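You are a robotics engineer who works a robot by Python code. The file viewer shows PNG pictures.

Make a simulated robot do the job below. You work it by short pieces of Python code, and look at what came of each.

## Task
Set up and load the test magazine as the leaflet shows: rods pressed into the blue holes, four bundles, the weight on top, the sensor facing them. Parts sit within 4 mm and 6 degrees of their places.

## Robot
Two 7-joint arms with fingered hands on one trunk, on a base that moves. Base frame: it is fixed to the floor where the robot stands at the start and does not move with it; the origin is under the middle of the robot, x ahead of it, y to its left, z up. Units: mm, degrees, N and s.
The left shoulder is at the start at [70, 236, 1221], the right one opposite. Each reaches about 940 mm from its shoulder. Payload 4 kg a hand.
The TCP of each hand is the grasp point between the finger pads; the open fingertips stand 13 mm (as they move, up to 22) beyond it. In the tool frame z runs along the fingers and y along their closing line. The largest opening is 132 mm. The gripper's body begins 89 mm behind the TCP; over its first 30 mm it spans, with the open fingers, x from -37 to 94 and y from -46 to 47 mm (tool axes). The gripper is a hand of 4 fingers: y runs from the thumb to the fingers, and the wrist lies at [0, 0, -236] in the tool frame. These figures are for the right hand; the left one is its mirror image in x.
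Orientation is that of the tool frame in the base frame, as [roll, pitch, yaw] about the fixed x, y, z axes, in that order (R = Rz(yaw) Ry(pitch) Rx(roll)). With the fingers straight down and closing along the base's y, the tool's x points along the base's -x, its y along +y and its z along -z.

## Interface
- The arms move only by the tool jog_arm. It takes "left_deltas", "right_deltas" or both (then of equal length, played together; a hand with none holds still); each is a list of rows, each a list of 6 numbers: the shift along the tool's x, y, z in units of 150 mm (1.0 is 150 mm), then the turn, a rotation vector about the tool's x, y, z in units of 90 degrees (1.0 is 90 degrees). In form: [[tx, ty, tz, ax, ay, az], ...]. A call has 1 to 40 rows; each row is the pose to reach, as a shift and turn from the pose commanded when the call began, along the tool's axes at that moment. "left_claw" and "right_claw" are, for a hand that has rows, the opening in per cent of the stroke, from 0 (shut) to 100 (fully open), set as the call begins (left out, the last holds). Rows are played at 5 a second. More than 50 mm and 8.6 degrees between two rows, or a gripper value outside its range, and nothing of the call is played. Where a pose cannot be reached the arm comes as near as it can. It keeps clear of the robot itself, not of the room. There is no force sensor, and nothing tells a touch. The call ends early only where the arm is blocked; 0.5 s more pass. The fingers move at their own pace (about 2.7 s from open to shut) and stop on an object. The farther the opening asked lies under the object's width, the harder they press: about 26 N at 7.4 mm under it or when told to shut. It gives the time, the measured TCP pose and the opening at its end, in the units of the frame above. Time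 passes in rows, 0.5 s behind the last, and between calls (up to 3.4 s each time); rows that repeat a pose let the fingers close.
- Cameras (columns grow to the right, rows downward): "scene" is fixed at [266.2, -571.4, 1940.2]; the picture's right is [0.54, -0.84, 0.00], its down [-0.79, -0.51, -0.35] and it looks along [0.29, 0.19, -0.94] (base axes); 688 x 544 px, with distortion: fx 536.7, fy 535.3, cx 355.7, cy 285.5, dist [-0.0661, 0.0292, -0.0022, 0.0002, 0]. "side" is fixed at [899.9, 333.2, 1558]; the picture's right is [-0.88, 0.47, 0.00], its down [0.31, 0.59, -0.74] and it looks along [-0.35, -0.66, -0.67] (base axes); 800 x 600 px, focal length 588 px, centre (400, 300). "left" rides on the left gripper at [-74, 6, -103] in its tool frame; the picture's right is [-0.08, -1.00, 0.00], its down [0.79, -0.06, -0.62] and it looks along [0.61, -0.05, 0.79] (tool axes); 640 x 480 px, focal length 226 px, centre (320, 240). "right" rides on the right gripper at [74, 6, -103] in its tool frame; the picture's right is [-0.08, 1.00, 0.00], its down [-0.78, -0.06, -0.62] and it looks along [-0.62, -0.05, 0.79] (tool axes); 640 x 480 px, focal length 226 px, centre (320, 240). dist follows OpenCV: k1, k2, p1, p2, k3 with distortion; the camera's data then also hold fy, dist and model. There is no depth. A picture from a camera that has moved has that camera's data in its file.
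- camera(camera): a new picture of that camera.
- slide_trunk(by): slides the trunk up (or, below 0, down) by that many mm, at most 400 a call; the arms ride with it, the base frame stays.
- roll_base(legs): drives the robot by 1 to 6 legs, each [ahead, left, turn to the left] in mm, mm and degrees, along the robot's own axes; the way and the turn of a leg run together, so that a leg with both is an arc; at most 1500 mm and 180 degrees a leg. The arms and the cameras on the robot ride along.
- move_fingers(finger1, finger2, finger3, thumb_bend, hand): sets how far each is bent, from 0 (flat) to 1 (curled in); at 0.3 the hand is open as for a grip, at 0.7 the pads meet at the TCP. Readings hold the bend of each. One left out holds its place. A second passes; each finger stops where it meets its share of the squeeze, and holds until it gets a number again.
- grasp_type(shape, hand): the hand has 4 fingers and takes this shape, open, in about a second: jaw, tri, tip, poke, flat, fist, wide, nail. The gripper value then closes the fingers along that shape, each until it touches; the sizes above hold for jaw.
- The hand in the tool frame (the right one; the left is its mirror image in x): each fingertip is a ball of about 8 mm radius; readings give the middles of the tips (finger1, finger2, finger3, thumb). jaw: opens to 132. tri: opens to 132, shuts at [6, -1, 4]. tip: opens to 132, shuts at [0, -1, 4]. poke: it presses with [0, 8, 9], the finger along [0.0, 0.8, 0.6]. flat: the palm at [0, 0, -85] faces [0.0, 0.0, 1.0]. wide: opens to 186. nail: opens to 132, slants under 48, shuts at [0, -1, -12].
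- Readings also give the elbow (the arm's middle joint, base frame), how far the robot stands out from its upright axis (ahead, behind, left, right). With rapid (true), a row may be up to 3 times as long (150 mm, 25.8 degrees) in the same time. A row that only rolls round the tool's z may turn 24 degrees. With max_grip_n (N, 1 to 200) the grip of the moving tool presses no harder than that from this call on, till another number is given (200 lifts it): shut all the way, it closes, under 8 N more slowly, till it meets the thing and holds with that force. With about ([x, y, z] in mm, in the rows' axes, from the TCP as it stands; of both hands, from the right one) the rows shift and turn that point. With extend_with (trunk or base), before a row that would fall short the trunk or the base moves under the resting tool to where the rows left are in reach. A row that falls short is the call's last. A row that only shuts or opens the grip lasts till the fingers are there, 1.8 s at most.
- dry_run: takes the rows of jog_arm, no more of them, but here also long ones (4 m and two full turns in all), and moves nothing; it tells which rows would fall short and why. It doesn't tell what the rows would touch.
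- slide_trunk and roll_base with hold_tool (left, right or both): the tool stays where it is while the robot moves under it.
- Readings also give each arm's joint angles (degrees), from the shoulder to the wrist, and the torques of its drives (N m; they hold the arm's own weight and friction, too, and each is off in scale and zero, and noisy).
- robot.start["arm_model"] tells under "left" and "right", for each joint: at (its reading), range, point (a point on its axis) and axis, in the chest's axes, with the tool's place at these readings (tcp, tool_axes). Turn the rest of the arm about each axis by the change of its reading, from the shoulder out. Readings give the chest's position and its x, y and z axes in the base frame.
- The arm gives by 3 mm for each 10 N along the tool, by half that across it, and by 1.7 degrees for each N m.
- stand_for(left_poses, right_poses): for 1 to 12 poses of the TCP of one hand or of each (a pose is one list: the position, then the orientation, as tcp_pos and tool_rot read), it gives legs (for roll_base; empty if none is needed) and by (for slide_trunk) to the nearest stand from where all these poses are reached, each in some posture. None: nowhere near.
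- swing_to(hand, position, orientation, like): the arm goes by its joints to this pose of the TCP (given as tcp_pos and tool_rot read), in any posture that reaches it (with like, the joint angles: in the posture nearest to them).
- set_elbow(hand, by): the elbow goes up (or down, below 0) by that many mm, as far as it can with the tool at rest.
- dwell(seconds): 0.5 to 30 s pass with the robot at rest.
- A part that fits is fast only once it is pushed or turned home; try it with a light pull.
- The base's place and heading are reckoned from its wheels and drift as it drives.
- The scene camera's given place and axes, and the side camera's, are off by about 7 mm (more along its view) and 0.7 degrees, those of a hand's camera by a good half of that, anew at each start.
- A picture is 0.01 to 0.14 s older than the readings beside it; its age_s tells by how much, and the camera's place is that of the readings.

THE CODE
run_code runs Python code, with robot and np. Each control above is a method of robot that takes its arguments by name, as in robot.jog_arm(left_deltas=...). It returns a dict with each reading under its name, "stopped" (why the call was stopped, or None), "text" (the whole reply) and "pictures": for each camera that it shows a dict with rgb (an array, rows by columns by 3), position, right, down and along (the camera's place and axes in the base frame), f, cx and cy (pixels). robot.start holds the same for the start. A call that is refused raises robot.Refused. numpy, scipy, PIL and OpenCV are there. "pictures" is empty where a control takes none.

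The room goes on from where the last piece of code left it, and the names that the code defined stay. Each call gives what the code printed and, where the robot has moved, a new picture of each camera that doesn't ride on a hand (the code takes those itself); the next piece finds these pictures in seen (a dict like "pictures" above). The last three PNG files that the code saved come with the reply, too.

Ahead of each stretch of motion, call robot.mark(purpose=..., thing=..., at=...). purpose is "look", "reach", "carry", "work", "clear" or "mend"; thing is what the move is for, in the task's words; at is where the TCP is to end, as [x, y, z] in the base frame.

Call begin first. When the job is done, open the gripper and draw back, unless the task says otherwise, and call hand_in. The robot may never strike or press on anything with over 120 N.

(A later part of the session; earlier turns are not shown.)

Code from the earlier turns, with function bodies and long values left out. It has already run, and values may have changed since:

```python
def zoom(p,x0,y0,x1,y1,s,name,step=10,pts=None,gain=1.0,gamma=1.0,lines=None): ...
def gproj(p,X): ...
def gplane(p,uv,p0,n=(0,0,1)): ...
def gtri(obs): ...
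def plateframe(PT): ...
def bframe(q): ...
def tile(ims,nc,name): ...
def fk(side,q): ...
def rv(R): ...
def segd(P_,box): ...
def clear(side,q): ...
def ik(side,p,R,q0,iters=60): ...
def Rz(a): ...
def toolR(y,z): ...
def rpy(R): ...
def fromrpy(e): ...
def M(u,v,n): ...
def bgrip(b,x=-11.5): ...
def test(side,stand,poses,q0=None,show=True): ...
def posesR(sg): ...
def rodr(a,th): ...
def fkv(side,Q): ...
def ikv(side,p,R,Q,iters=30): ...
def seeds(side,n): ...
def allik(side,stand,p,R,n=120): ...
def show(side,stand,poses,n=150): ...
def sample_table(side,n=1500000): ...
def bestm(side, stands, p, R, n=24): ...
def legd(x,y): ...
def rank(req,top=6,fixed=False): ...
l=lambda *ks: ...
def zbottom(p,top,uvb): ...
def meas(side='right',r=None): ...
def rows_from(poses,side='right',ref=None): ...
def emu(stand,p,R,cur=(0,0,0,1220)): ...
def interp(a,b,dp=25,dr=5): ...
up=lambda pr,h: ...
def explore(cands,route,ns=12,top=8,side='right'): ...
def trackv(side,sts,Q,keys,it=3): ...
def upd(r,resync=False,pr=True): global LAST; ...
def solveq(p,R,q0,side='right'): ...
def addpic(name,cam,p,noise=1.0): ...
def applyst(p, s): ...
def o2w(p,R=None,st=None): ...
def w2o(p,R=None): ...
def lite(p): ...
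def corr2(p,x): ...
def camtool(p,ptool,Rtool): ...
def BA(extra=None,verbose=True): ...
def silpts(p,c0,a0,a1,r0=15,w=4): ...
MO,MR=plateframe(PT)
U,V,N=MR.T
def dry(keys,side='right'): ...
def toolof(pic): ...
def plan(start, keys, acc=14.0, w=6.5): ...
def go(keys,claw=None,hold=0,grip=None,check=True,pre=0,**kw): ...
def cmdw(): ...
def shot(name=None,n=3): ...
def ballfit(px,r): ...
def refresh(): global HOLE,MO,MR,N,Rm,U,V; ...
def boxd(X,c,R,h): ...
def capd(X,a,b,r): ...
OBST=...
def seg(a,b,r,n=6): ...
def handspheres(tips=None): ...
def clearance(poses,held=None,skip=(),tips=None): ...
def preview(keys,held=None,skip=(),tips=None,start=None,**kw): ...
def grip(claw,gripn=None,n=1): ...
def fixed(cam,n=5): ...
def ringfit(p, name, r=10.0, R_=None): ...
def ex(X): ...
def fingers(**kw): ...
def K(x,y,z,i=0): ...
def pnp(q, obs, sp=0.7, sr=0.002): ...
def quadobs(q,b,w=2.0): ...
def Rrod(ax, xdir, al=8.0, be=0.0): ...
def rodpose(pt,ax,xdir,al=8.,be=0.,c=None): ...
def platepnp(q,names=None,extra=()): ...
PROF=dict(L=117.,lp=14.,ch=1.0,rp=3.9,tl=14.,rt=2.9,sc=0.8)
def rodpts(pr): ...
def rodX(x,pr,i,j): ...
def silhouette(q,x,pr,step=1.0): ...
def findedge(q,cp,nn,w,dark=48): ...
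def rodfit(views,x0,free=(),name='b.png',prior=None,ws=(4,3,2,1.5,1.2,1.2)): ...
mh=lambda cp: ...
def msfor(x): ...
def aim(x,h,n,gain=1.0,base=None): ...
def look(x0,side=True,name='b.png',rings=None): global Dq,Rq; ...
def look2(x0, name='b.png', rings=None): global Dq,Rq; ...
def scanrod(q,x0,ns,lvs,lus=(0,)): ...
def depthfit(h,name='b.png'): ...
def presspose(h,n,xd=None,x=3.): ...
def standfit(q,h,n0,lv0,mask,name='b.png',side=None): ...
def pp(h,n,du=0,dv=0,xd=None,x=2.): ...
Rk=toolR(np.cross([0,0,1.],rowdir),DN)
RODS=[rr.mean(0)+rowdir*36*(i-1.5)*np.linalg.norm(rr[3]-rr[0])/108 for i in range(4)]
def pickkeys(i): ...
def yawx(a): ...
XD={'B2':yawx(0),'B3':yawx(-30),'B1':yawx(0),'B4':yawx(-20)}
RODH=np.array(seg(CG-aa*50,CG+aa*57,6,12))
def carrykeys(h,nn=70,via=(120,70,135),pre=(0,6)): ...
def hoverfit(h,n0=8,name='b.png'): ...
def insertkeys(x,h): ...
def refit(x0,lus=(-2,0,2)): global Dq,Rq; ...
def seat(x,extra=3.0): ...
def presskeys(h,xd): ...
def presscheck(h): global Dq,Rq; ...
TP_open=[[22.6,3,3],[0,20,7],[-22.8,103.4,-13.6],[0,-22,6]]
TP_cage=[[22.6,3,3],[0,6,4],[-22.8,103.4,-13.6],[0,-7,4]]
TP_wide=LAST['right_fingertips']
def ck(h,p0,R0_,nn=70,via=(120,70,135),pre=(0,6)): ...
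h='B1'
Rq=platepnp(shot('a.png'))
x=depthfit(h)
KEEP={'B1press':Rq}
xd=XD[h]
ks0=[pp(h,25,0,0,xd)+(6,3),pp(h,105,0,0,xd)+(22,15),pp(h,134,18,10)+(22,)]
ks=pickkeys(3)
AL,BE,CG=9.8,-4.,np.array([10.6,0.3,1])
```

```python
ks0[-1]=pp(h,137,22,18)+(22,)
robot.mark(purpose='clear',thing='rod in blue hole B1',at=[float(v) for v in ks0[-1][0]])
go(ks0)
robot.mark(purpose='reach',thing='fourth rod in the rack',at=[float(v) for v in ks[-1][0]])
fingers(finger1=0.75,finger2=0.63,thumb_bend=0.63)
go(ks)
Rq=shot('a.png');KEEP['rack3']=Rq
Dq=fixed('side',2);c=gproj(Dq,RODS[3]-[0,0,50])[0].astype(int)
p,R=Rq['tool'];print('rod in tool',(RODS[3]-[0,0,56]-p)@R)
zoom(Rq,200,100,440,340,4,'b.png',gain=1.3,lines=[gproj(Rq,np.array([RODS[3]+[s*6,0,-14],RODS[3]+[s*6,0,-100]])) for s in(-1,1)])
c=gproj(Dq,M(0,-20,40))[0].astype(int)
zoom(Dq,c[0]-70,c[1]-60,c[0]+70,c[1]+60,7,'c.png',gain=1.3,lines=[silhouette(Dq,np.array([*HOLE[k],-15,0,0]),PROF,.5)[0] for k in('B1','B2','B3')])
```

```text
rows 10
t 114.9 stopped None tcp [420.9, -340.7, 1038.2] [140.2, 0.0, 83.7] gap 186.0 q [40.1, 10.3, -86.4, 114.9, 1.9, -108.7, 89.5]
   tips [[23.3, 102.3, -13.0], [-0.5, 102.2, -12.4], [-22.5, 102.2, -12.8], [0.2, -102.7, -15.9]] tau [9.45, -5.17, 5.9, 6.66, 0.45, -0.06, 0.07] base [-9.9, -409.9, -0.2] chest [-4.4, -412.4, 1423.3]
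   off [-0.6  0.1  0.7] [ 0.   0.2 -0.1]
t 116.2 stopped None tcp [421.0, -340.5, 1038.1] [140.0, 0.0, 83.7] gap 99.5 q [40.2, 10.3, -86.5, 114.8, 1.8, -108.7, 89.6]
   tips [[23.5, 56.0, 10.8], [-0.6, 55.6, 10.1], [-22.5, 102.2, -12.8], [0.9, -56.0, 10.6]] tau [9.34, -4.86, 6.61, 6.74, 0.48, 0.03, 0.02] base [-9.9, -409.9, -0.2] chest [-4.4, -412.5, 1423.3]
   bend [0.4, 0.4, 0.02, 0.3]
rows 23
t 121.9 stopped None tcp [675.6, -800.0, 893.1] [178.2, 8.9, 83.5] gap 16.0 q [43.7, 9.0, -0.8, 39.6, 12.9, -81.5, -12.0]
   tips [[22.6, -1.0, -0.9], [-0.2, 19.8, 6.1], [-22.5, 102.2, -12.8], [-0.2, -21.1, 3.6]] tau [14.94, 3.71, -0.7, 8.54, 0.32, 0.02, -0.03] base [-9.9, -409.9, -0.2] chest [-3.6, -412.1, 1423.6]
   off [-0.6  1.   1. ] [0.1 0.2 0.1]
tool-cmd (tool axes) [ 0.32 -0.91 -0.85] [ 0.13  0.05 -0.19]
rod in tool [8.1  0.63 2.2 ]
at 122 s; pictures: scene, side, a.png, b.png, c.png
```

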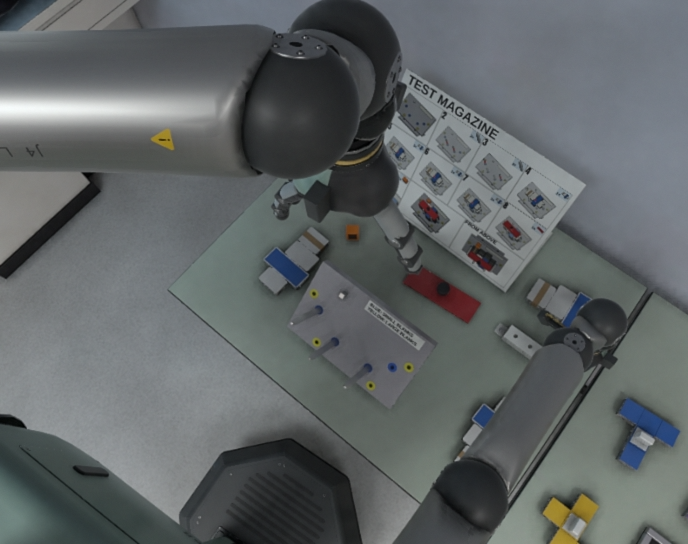

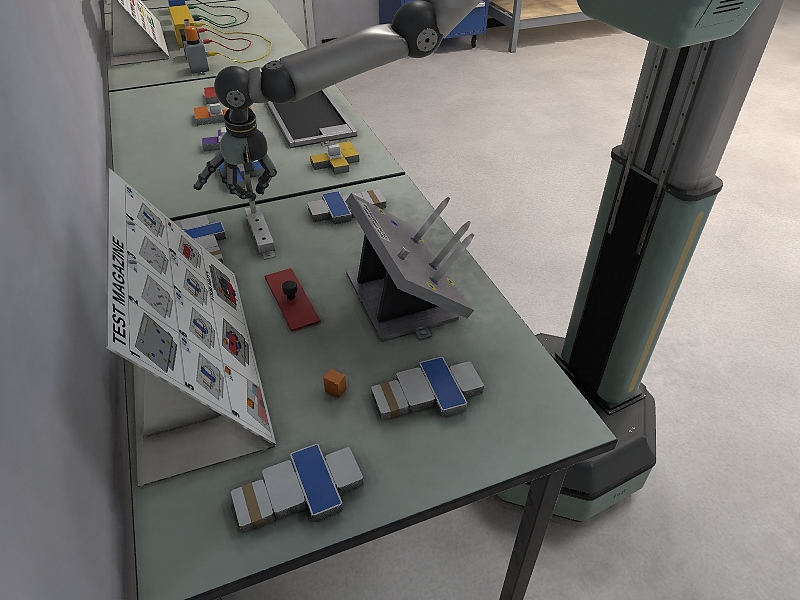

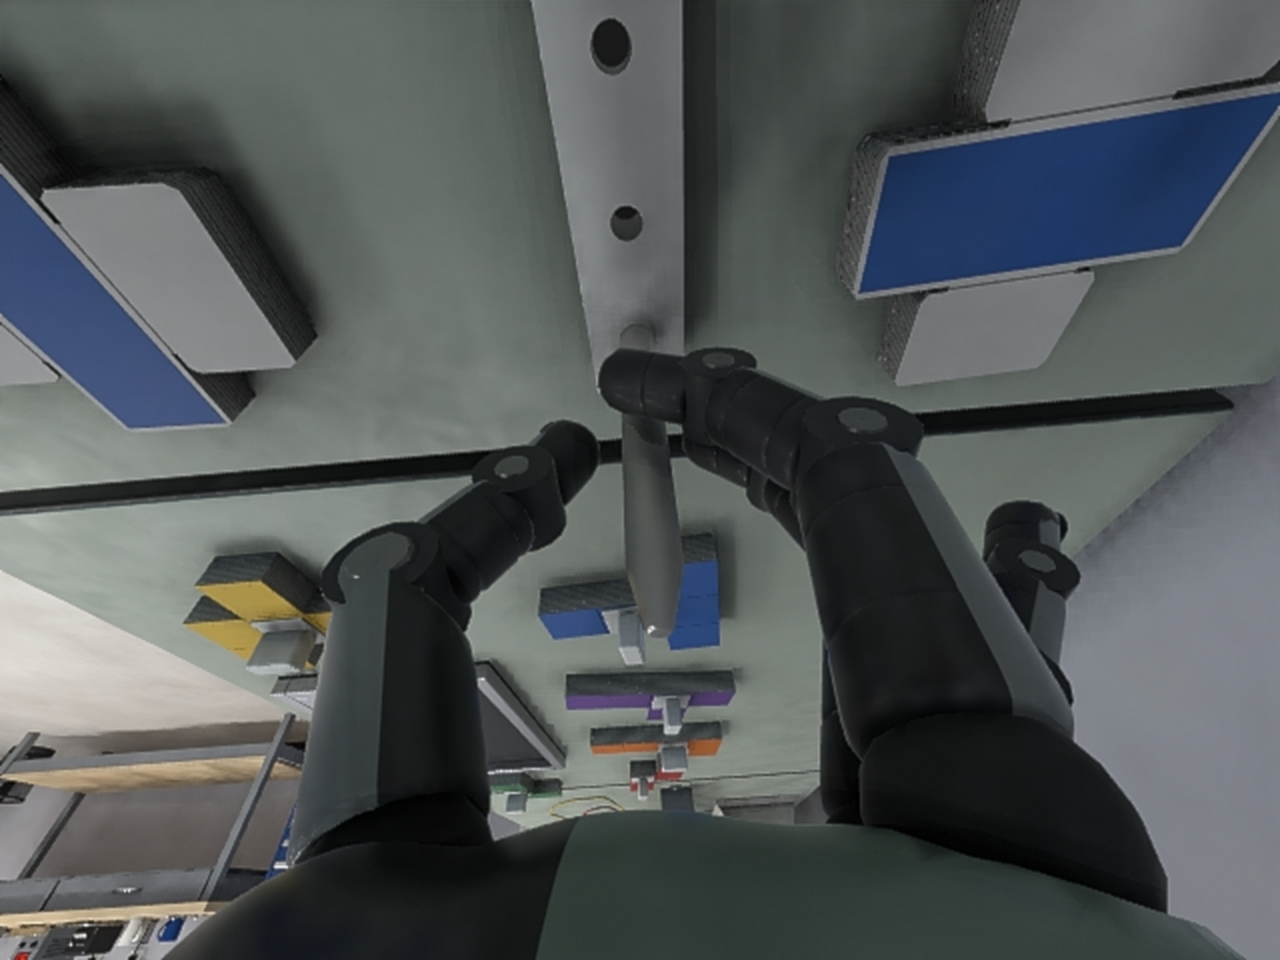

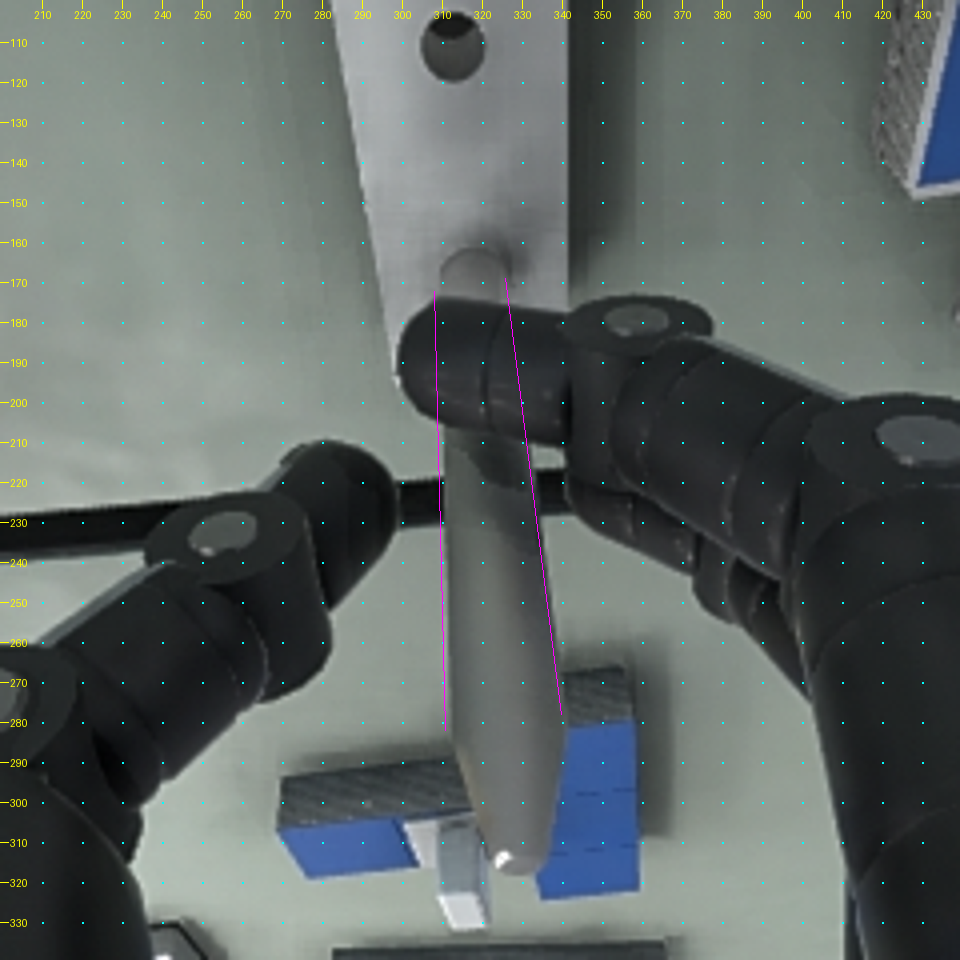

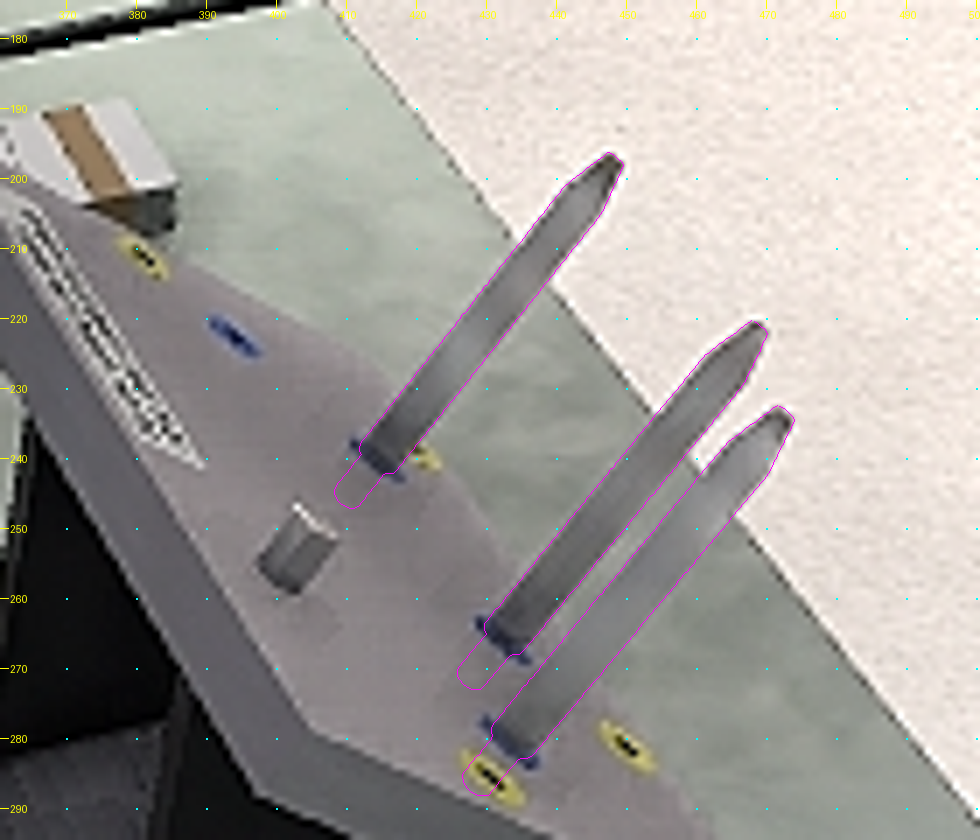

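```python
h='B4'
pk=cmdw()
for yaw in (-45,-30,-20,-10,0):
    XD[h]=yawx(yaw)
    ks=ck(h,*pk,via=(135,60,130),pre=(6,12))
    print(yaw);preview(ks+[rodpose(M(*HOLE[h],52),-N,XD[h],AL,BE)+(5,)],RODH,('rack3','rack','table','foot'),TP_cage,start=pk)
    preview(presskeys(h,XD[h]),None,(),TP_wide,start=rodpose(M(*HOLE[h],52),-N,XD[h],AL,BE))
    preview(presskeys(h,XD[h])[:1],None,(),[[23.3,45.8,6.5],[0.1,44.6,4.3],[-23.5,45.8,5.3],[0.4,-44.7,4.5]],start=rodpose(M(*HOLE[h],52),-N,XD[h],AL,BE))
    print(solveq(*w2o(*ks[-1][:2]),[41,30,-95,110,0,-100,100]))
```

```text
-45
clearance 24 rows {'hand:rB3': (-11.5, 23), 'held:plate': (-11.0, 23)}
clearance 13 rows {'hand:plate': (9.3, 12), 'hand:foot': (26.9, 12), 'hand:rB3': (-12.2, 9)}
clearance 5 rows {'hand:plate': (7.5, 4), 'hand:foot': (5.4, 4), 'hand:rB3': (-13.1, 1)}
(array([  38.37,   33.36,  -90.56,  121.72,   15.42, -102.04,  124.84]), np.float64(1.6024526169414312e-12), np.float64(12.964003968451394), np.float64(116.18467934163752))
-30
clearance 24 rows {'hand:rB3': (0.2, 23), 'held:plate': (-11.0, 23)}
clearance 13 rows {'hand:plate': (8.9, 12), 'hand:rB3': (-0.3, 8)}
clearance 5 rows {'hand:plate': (7.5, 4), 'hand:foot': (6.5, 4), 'hand:rB3': (-0.4, 1)}
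(array([  40.83,   33.3 ,  -93.19,  121.63,    9.83, -102.61,  117.46]), np.float64(1.2957007196244473e-12), np.float64(12.391511854966666), np.float64(115.8272045073104))
-20
clearance 24 rows {'hand:rB3': (8.5, 23), 'held:plate': (-11.0, 23)}
clearance 13 rows {'hand:plate': (8.1, 12), 'hand:rB3': (7.7, 8)}
clearance 5 rows {'hand:plate': (7.5, 4), 'hand:foot': (7.8, 4), 'hand:rB3': (8.1, 1)}
(array([  42.46,   33.31,  -94.94,  121.66,    6.08, -102.73,  112.53]), np.float64(2.3506815834594828e-12), np.float64(12.272116759163566), np.float64(115.52784513249341))
-10
clearance 24 rows {'hand:rB3': (16.6, 23), 'held:plate': (-11.0, 23)}
clearance 13 rows {'hand:plate': (8.5, 12), 'hand:rB3': (12.2, 12)}
clearance 5 rows {'hand:plate': (7.5, 4), 'hand:foot': (8.7, 4), 'hand:rB3': (15.8, 2)}
(array([  44.09,   33.36,  -96.68,  121.76,    2.33, -102.64,  107.59]), np.float64(1.4472594526954138e-12), np.float64(12.362512893084599), np.float64(115.25042859029094))
0
clearance 24 rows {'hand:rB3': (24.4, 23), 'held:plate': (-11.0, 23)}
clearance 13 rows {'hand:plate': (10.9, 12), 'hand:rB3': (12.4, 12)}
clearance 5 rows {'hand:plate': (7.5, 4), 'hand:foot': (8.9, 4), 'hand:rB3': (22.3, 4)}
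(array([  45.72,   33.44,  -98.39,  121.93,   -1.44, -102.34,  102.65]), np.float64(1.05189697246084e-12), np.float64(12.663209028490655), np.float64(114.92693699957366))
at 122 s; pictures: none, as the robot has not moved
```

```python
XD[h]=yawx(-5)
fingers(finger2=0.722,thumb_bend=0.725)
del OBST['rack3']
robot.mark(purpose='carry',thing='fourth rod to side blue hole B4',at=[float(v) for v in rodpose(M(*HOLE[h],52),-N,XD[h],AL,BE)[0]])
p0,R0_=cmdw()
go([(p0-Rk[:,0]*1.5+[0,0,1],R0_,0.6),(p0-Rk[:,0]*1.5+[0,0,8],R0_,1.8)])
Rq=shot('a.png')
Dq=fixed('side',2);c=gproj(Dq,RODS[3]-[0,0,70])[0].astype(int)
zoom(Dq,c[0]-30,c[1]-30,c[0]+30,c[1]+30,14,'b.png',gain=1.4)
```

```text
t 123.2 stopped None tcp [675.4, -800.5, 892.0] [178.2, 9.0, 83.5] gap 8.8 q [43.7, 9.0, -0.9, 39.6, 12.9, -81.5, -12.0]
   tips [[23.1, -0.2, -0.8], [-0.5, 6.5, 3.5], [-22.5, 102.2, -12.8], [-0.4, -5.4, 2.8]] tau [16.03, 3.08, -0.69, 8.59, 0.14, 0.06, 0.07] base [-9.9, -409.9, -0.2] chest [-3.6, -412.3, 1423.6]
   bend [0.75, 0.71, 0.02, 0.7]
rows 7
t 125.0 stopped None tcp [675.2, -802.4, 899.4] [178.2, 8.9, 83.5] gap 9.3 q [43.4, 9.3, -0.9, 41.4, 13.1, -83.0, -12.3]
   tips [[22.9, -1.1, 0.6], [0.0, 5.2, 3.4], [-22.5, 102.2, -12.8], [0.5, -7.8, 3.3]] tau [16.46, 4.23, -0.58, 8.99, 0.22, 0.11, 0.02] base [-9.9, -409.9, -0.2] chest [-3.5, -412.3, 1423.6]
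   off [-0.9  0.1 -0.7] [0.1 0.2 0.1]
tool-cmd (tool axes) [-0.3  -0.77  0.18] [ 0.17  0.06 -0.18]
at 125 s; pictures: scene, side, a.png, b.png
```

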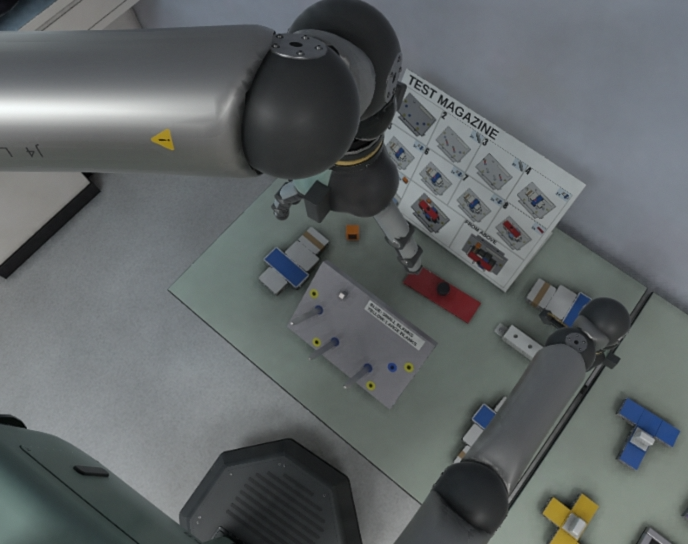

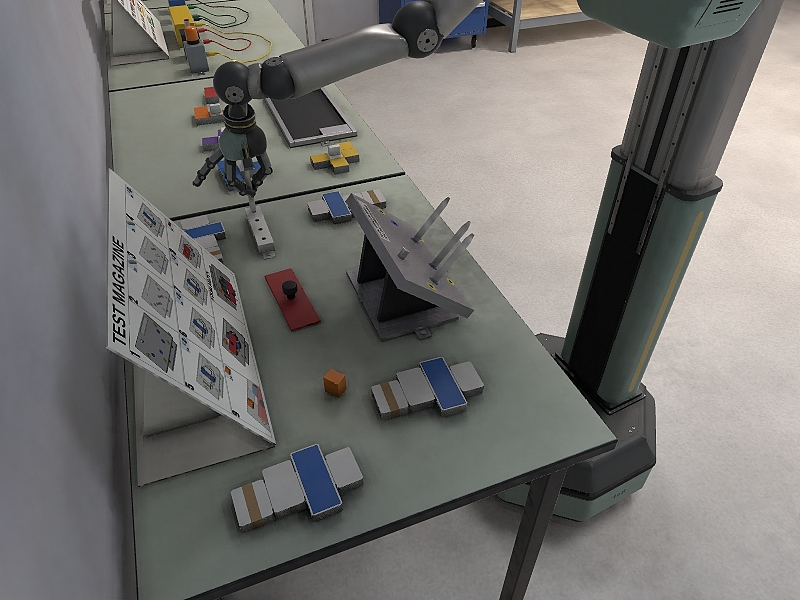

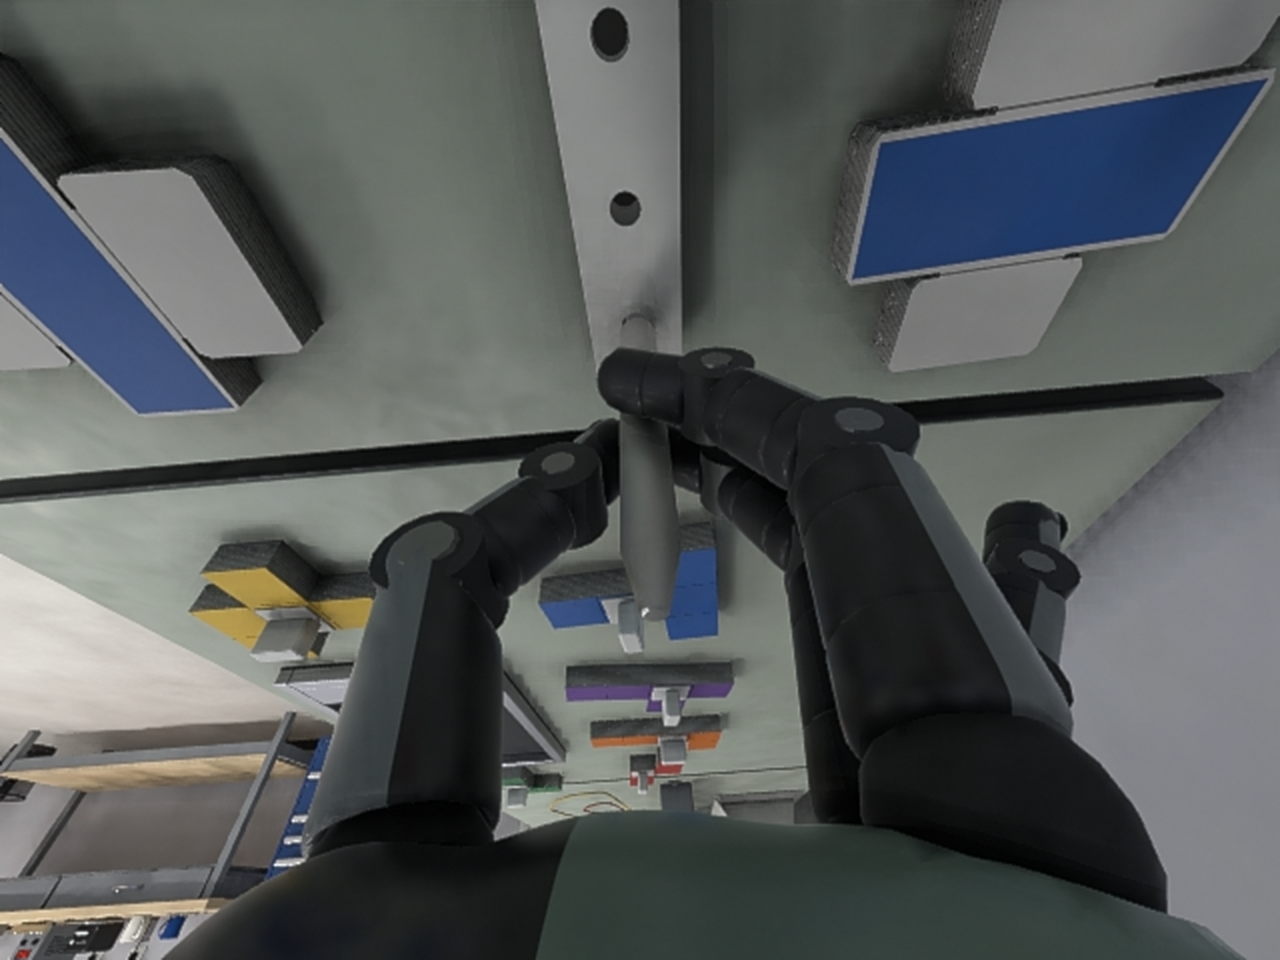

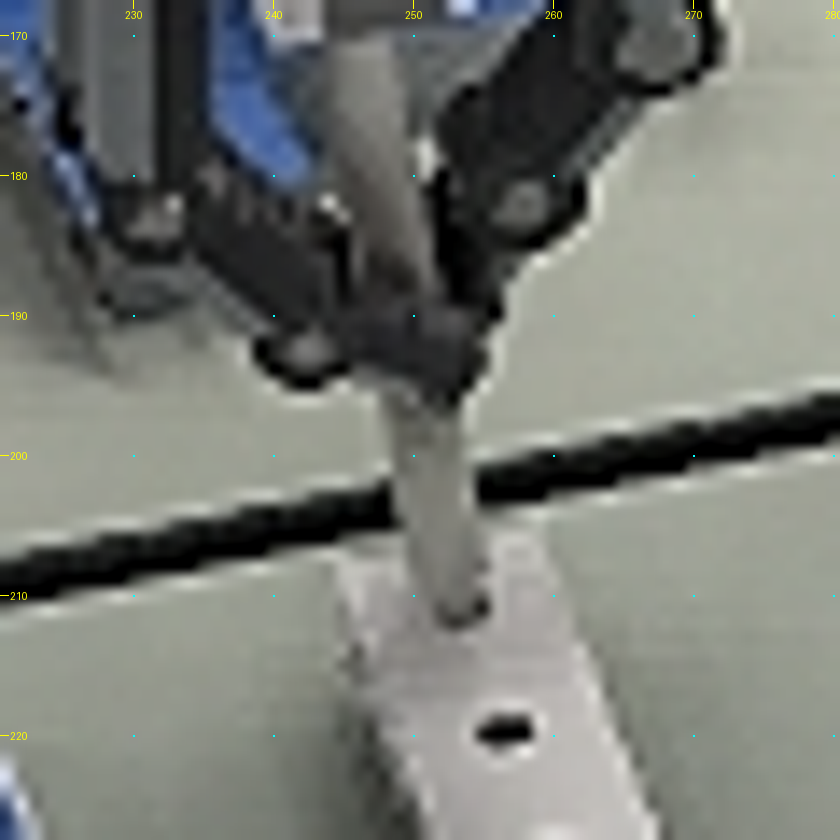

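```python
zoom(Rq,290,140,350,200,16,'a.png',gain=1.6)
p,R=Rq['tool']
def rodsil(q,tip,ax=np.array([0,0,1.])):
    return None
print(PROF)
for dz in (0,4,8):
    print(dz,gproj(Rq,RODS[3]+[0,0,dz]),gproj(Dq,RODS[3]+[0,0,dz]))
zoom(Rq,290,260,360,330,14,'b.png',gain=1.6)
zoom(Dq,232,160,272,220,16,'c.png',gain=1.3)
```

```text
{'L': 118.3, 'lp': 14.0, 'ch': 1.4, 'rp': 4.0, 'tl': 13.8, 'rt': 2.6, 'sc': 1.3}
0 [[325.54 292.37]] [[245.73 169.  ]]
4 [[326.25 302.06]] [[245.4  167.27]]
8 [[327.   312.43]] [[245.06 165.53]]
at 125 s; pictures: a.png, b.png, c.png
```

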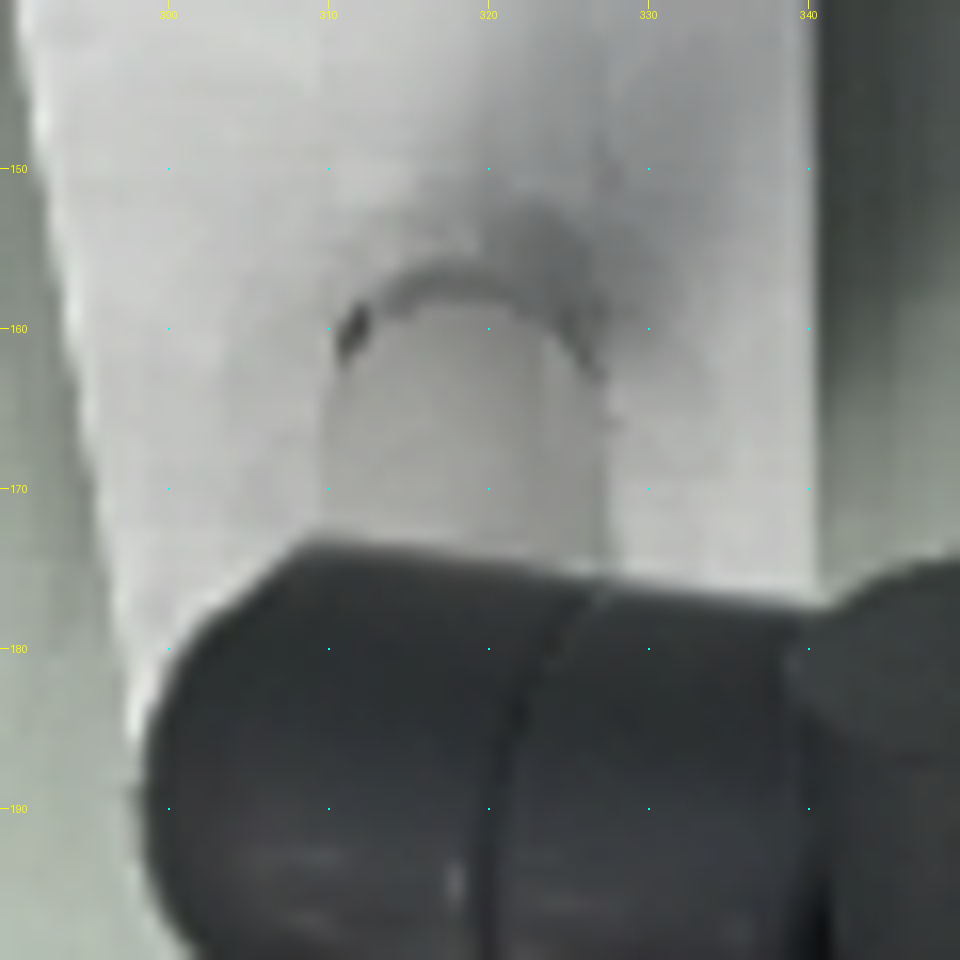

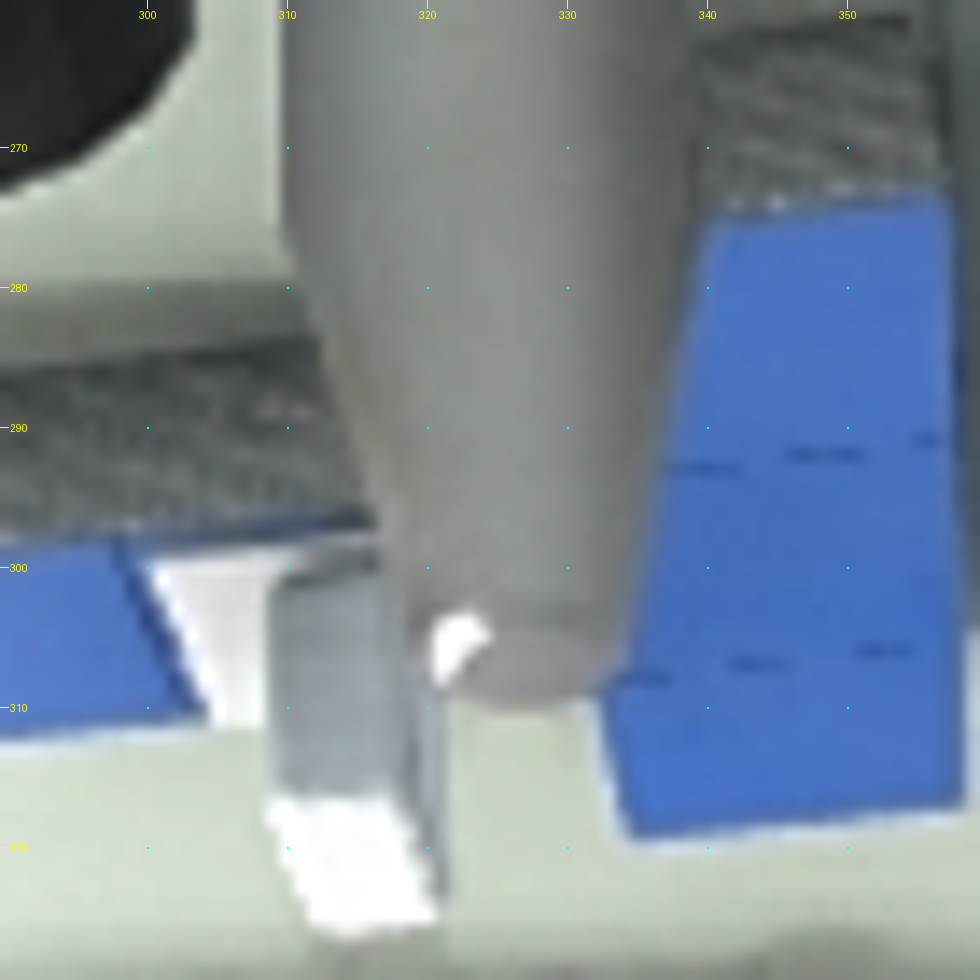

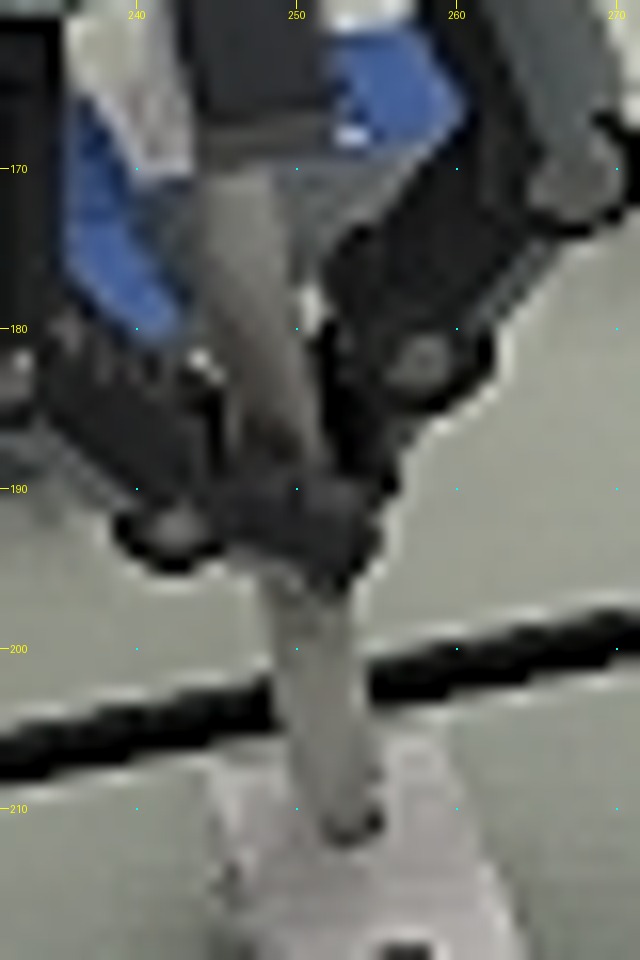

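```python
ks=carrykeys(h,nn=71,via=(135,60,132),pre=(6,10));ks[0]=(ks[0][0],ks[0][1],4.5,3)
preview(ks,RODH,('rack',),w=6)
go(ks,w=6)
Rq=platepnp(shot('a.png'));Dq=fixed('side',4)
x=hoverfit(h);print(x,x[:2]-HOLE[h])
```

```text
clearance 21 rows {'hand:rB3': (1.7, 20), 'held:table': (16.5, 0), 'held:plate': (8.0, 20), 'held:foot': (25.7, 20)}
rows 21
t 130.3 stopped None tcp [429.0, -510.4, 977.1] [136.1, 4.2, 73.7] gap 9.3 q [42.1, 33.0, -93.6, 122.1, -5.7, -103.4, 108.1]
   tips [[22.9, -1.1, 0.6], [0.0, 5.2, 3.4], [-22.5, 102.2, -12.8], [0.5, -7.8, 3.3]] tau [9.1, 1.15, 6.5, 6.7, 0.43, -0.25, 0.01] base [-9.9, -409.9, -0.2] chest [-4.0, -413.7, 1423.7]
   off [0.1 2.5 0.4] [ 0.1 -0.  -0. ]
tool-cmd (tool axes) [ 0.88 -0.48 -0.79] [ 0.1   0.07 -0.01]
pnp [ 0.43  0.09  0.05 -0.01  0.03  0.01] rms 0.0
pnp [ 0.43  0.09  0.05 -0.01  0.03  0.01] rms 0.0
rings used 1
start [91.25 -6.31  9.68  0.11  0.12] [91.25 -6.31  7.18  0.11 -0.28]
pin end (u,v,n) [94.39 -3.6   9.22] lean u,v deg [-3.53 -1.42] {} res 0.12 [166, 66]
[94.39 -3.6   9.22 -6.17 -2.48] [2.21 2.65]
at 130 s; pictures: scene, side, a.png, b.png
```

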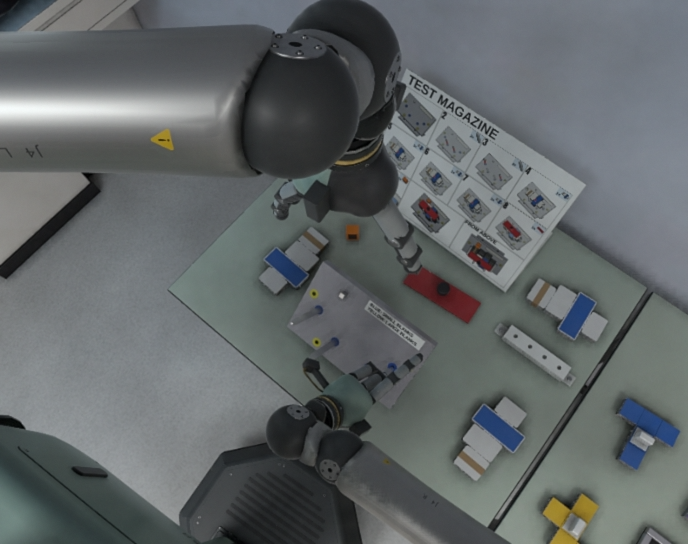

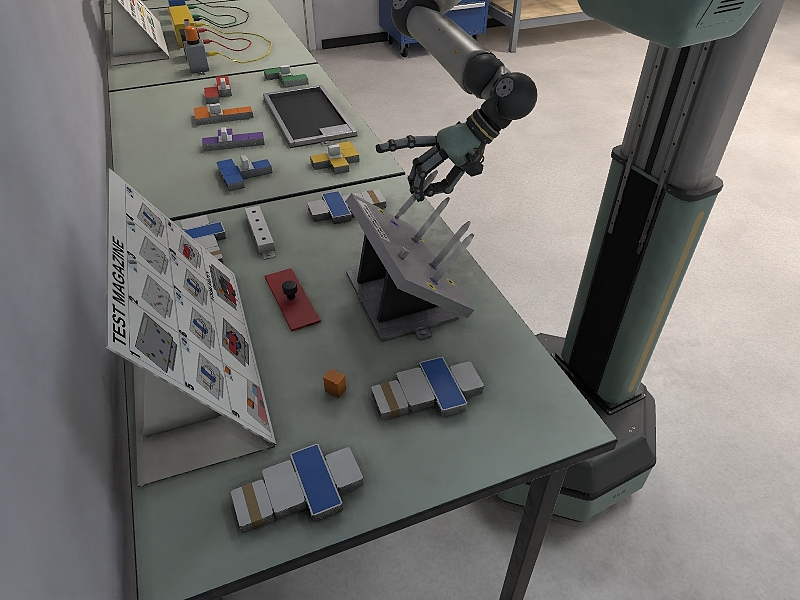

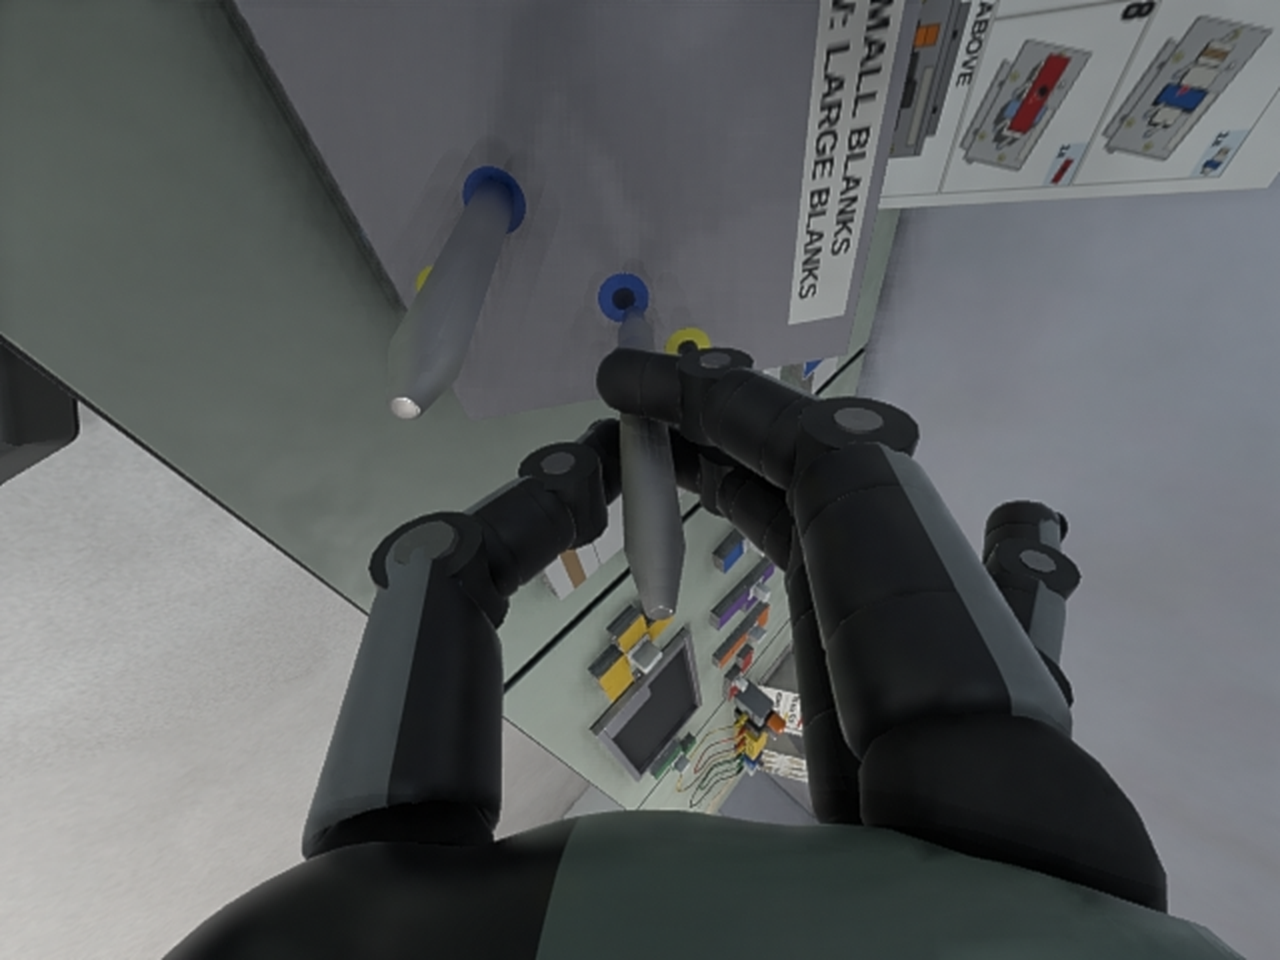

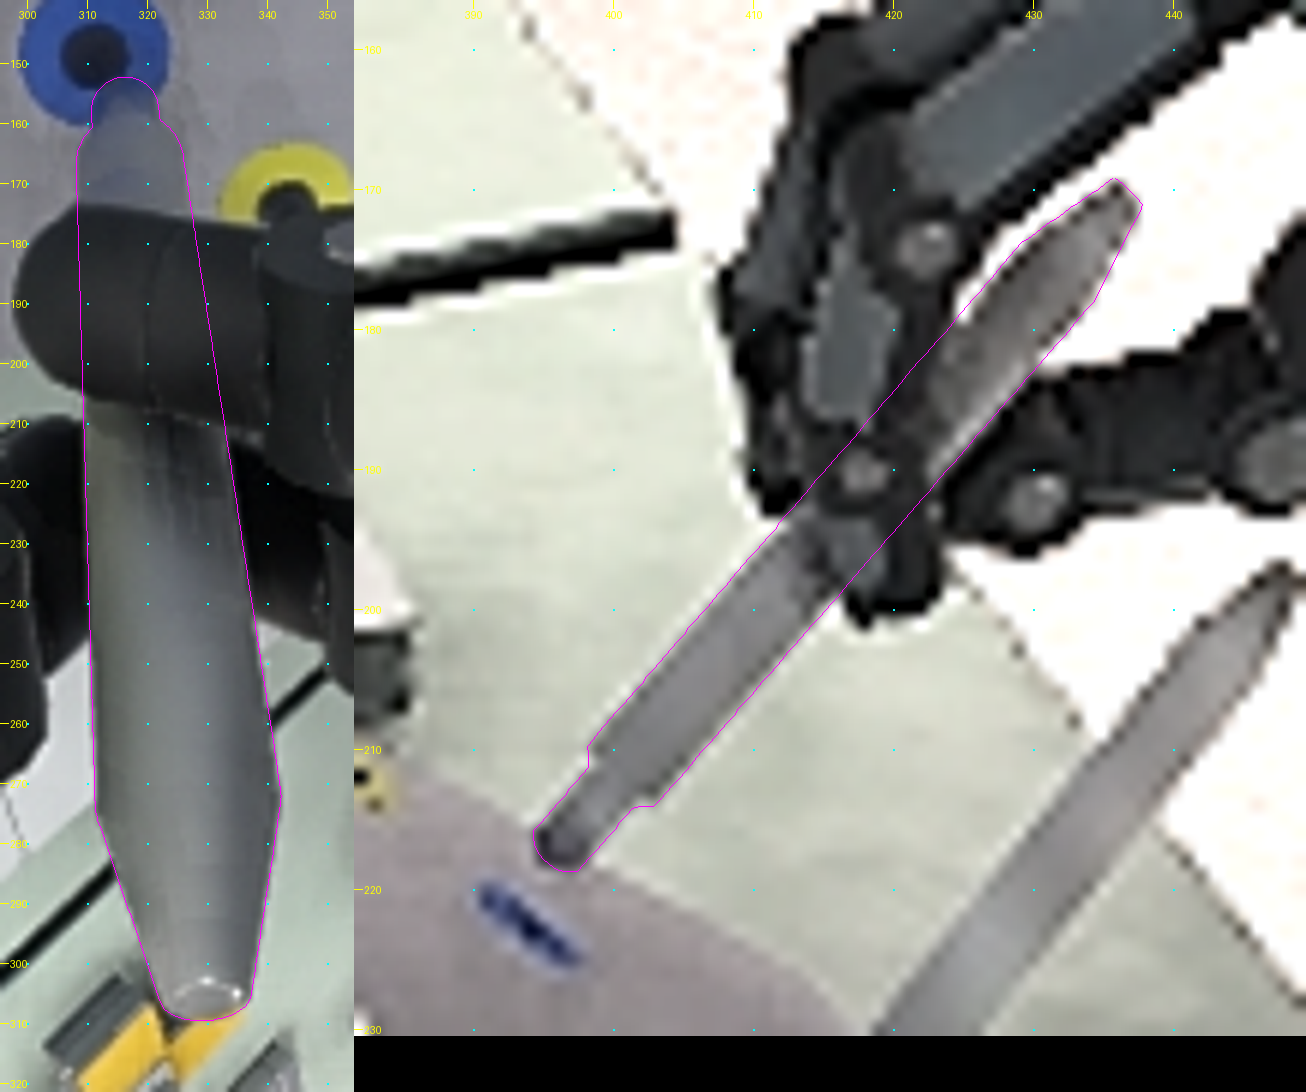

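```python
go([aim(x,h,2.7,0.8)+(4,)])
x=refit([*HOLE[h],2.7,0,0]);print(x,x[:2]-HOLE[h])
```

```text
rows 2
t 131.1 stopped None tcp [430.3, -514.6, 970.9] [137.6, 2.1, 75.5] gap 9.3 q [42.0, 35.3, -93.2, 122.6, -5.5, -98.5, 107.6]
   tips [[22.9, -1.1, 0.6], [0.0, 5.2, 3.4], [-22.5, 102.2, -12.8], [0.5, -7.8, 3.3]] tau [9.11, 1.89, 5.67, 7.05, 0.47, -0.19, 0.06] base [-9.9, -409.9, -0.2] chest [-4.2, -414.2, 1423.7]
   off [-1.9 -0.4  0.4] [ 0.3 -0.  -0.1]
tool-cmd (tool axes) [ 0.34 -0.01  0.25] [-0.    0.16  0.01]
pnp [ 0.1   0.27  0.1  -0.02  0.01  0.  ] rms 0.01
pnp [ 0.11  0.27  0.1  -0.02  0.01  0.  ] rms 0.01
rings used 1
pin end (u,v,n) [91.04 -5.77  1.42] lean u,v deg [ 0.88 -0.54] {} res 0.19 [169, 67]
[91.04 -5.77  1.42  1.53 -0.94] [-1.14  0.48]
at 131 s; pictures: scene, side, a.png, b.png
```

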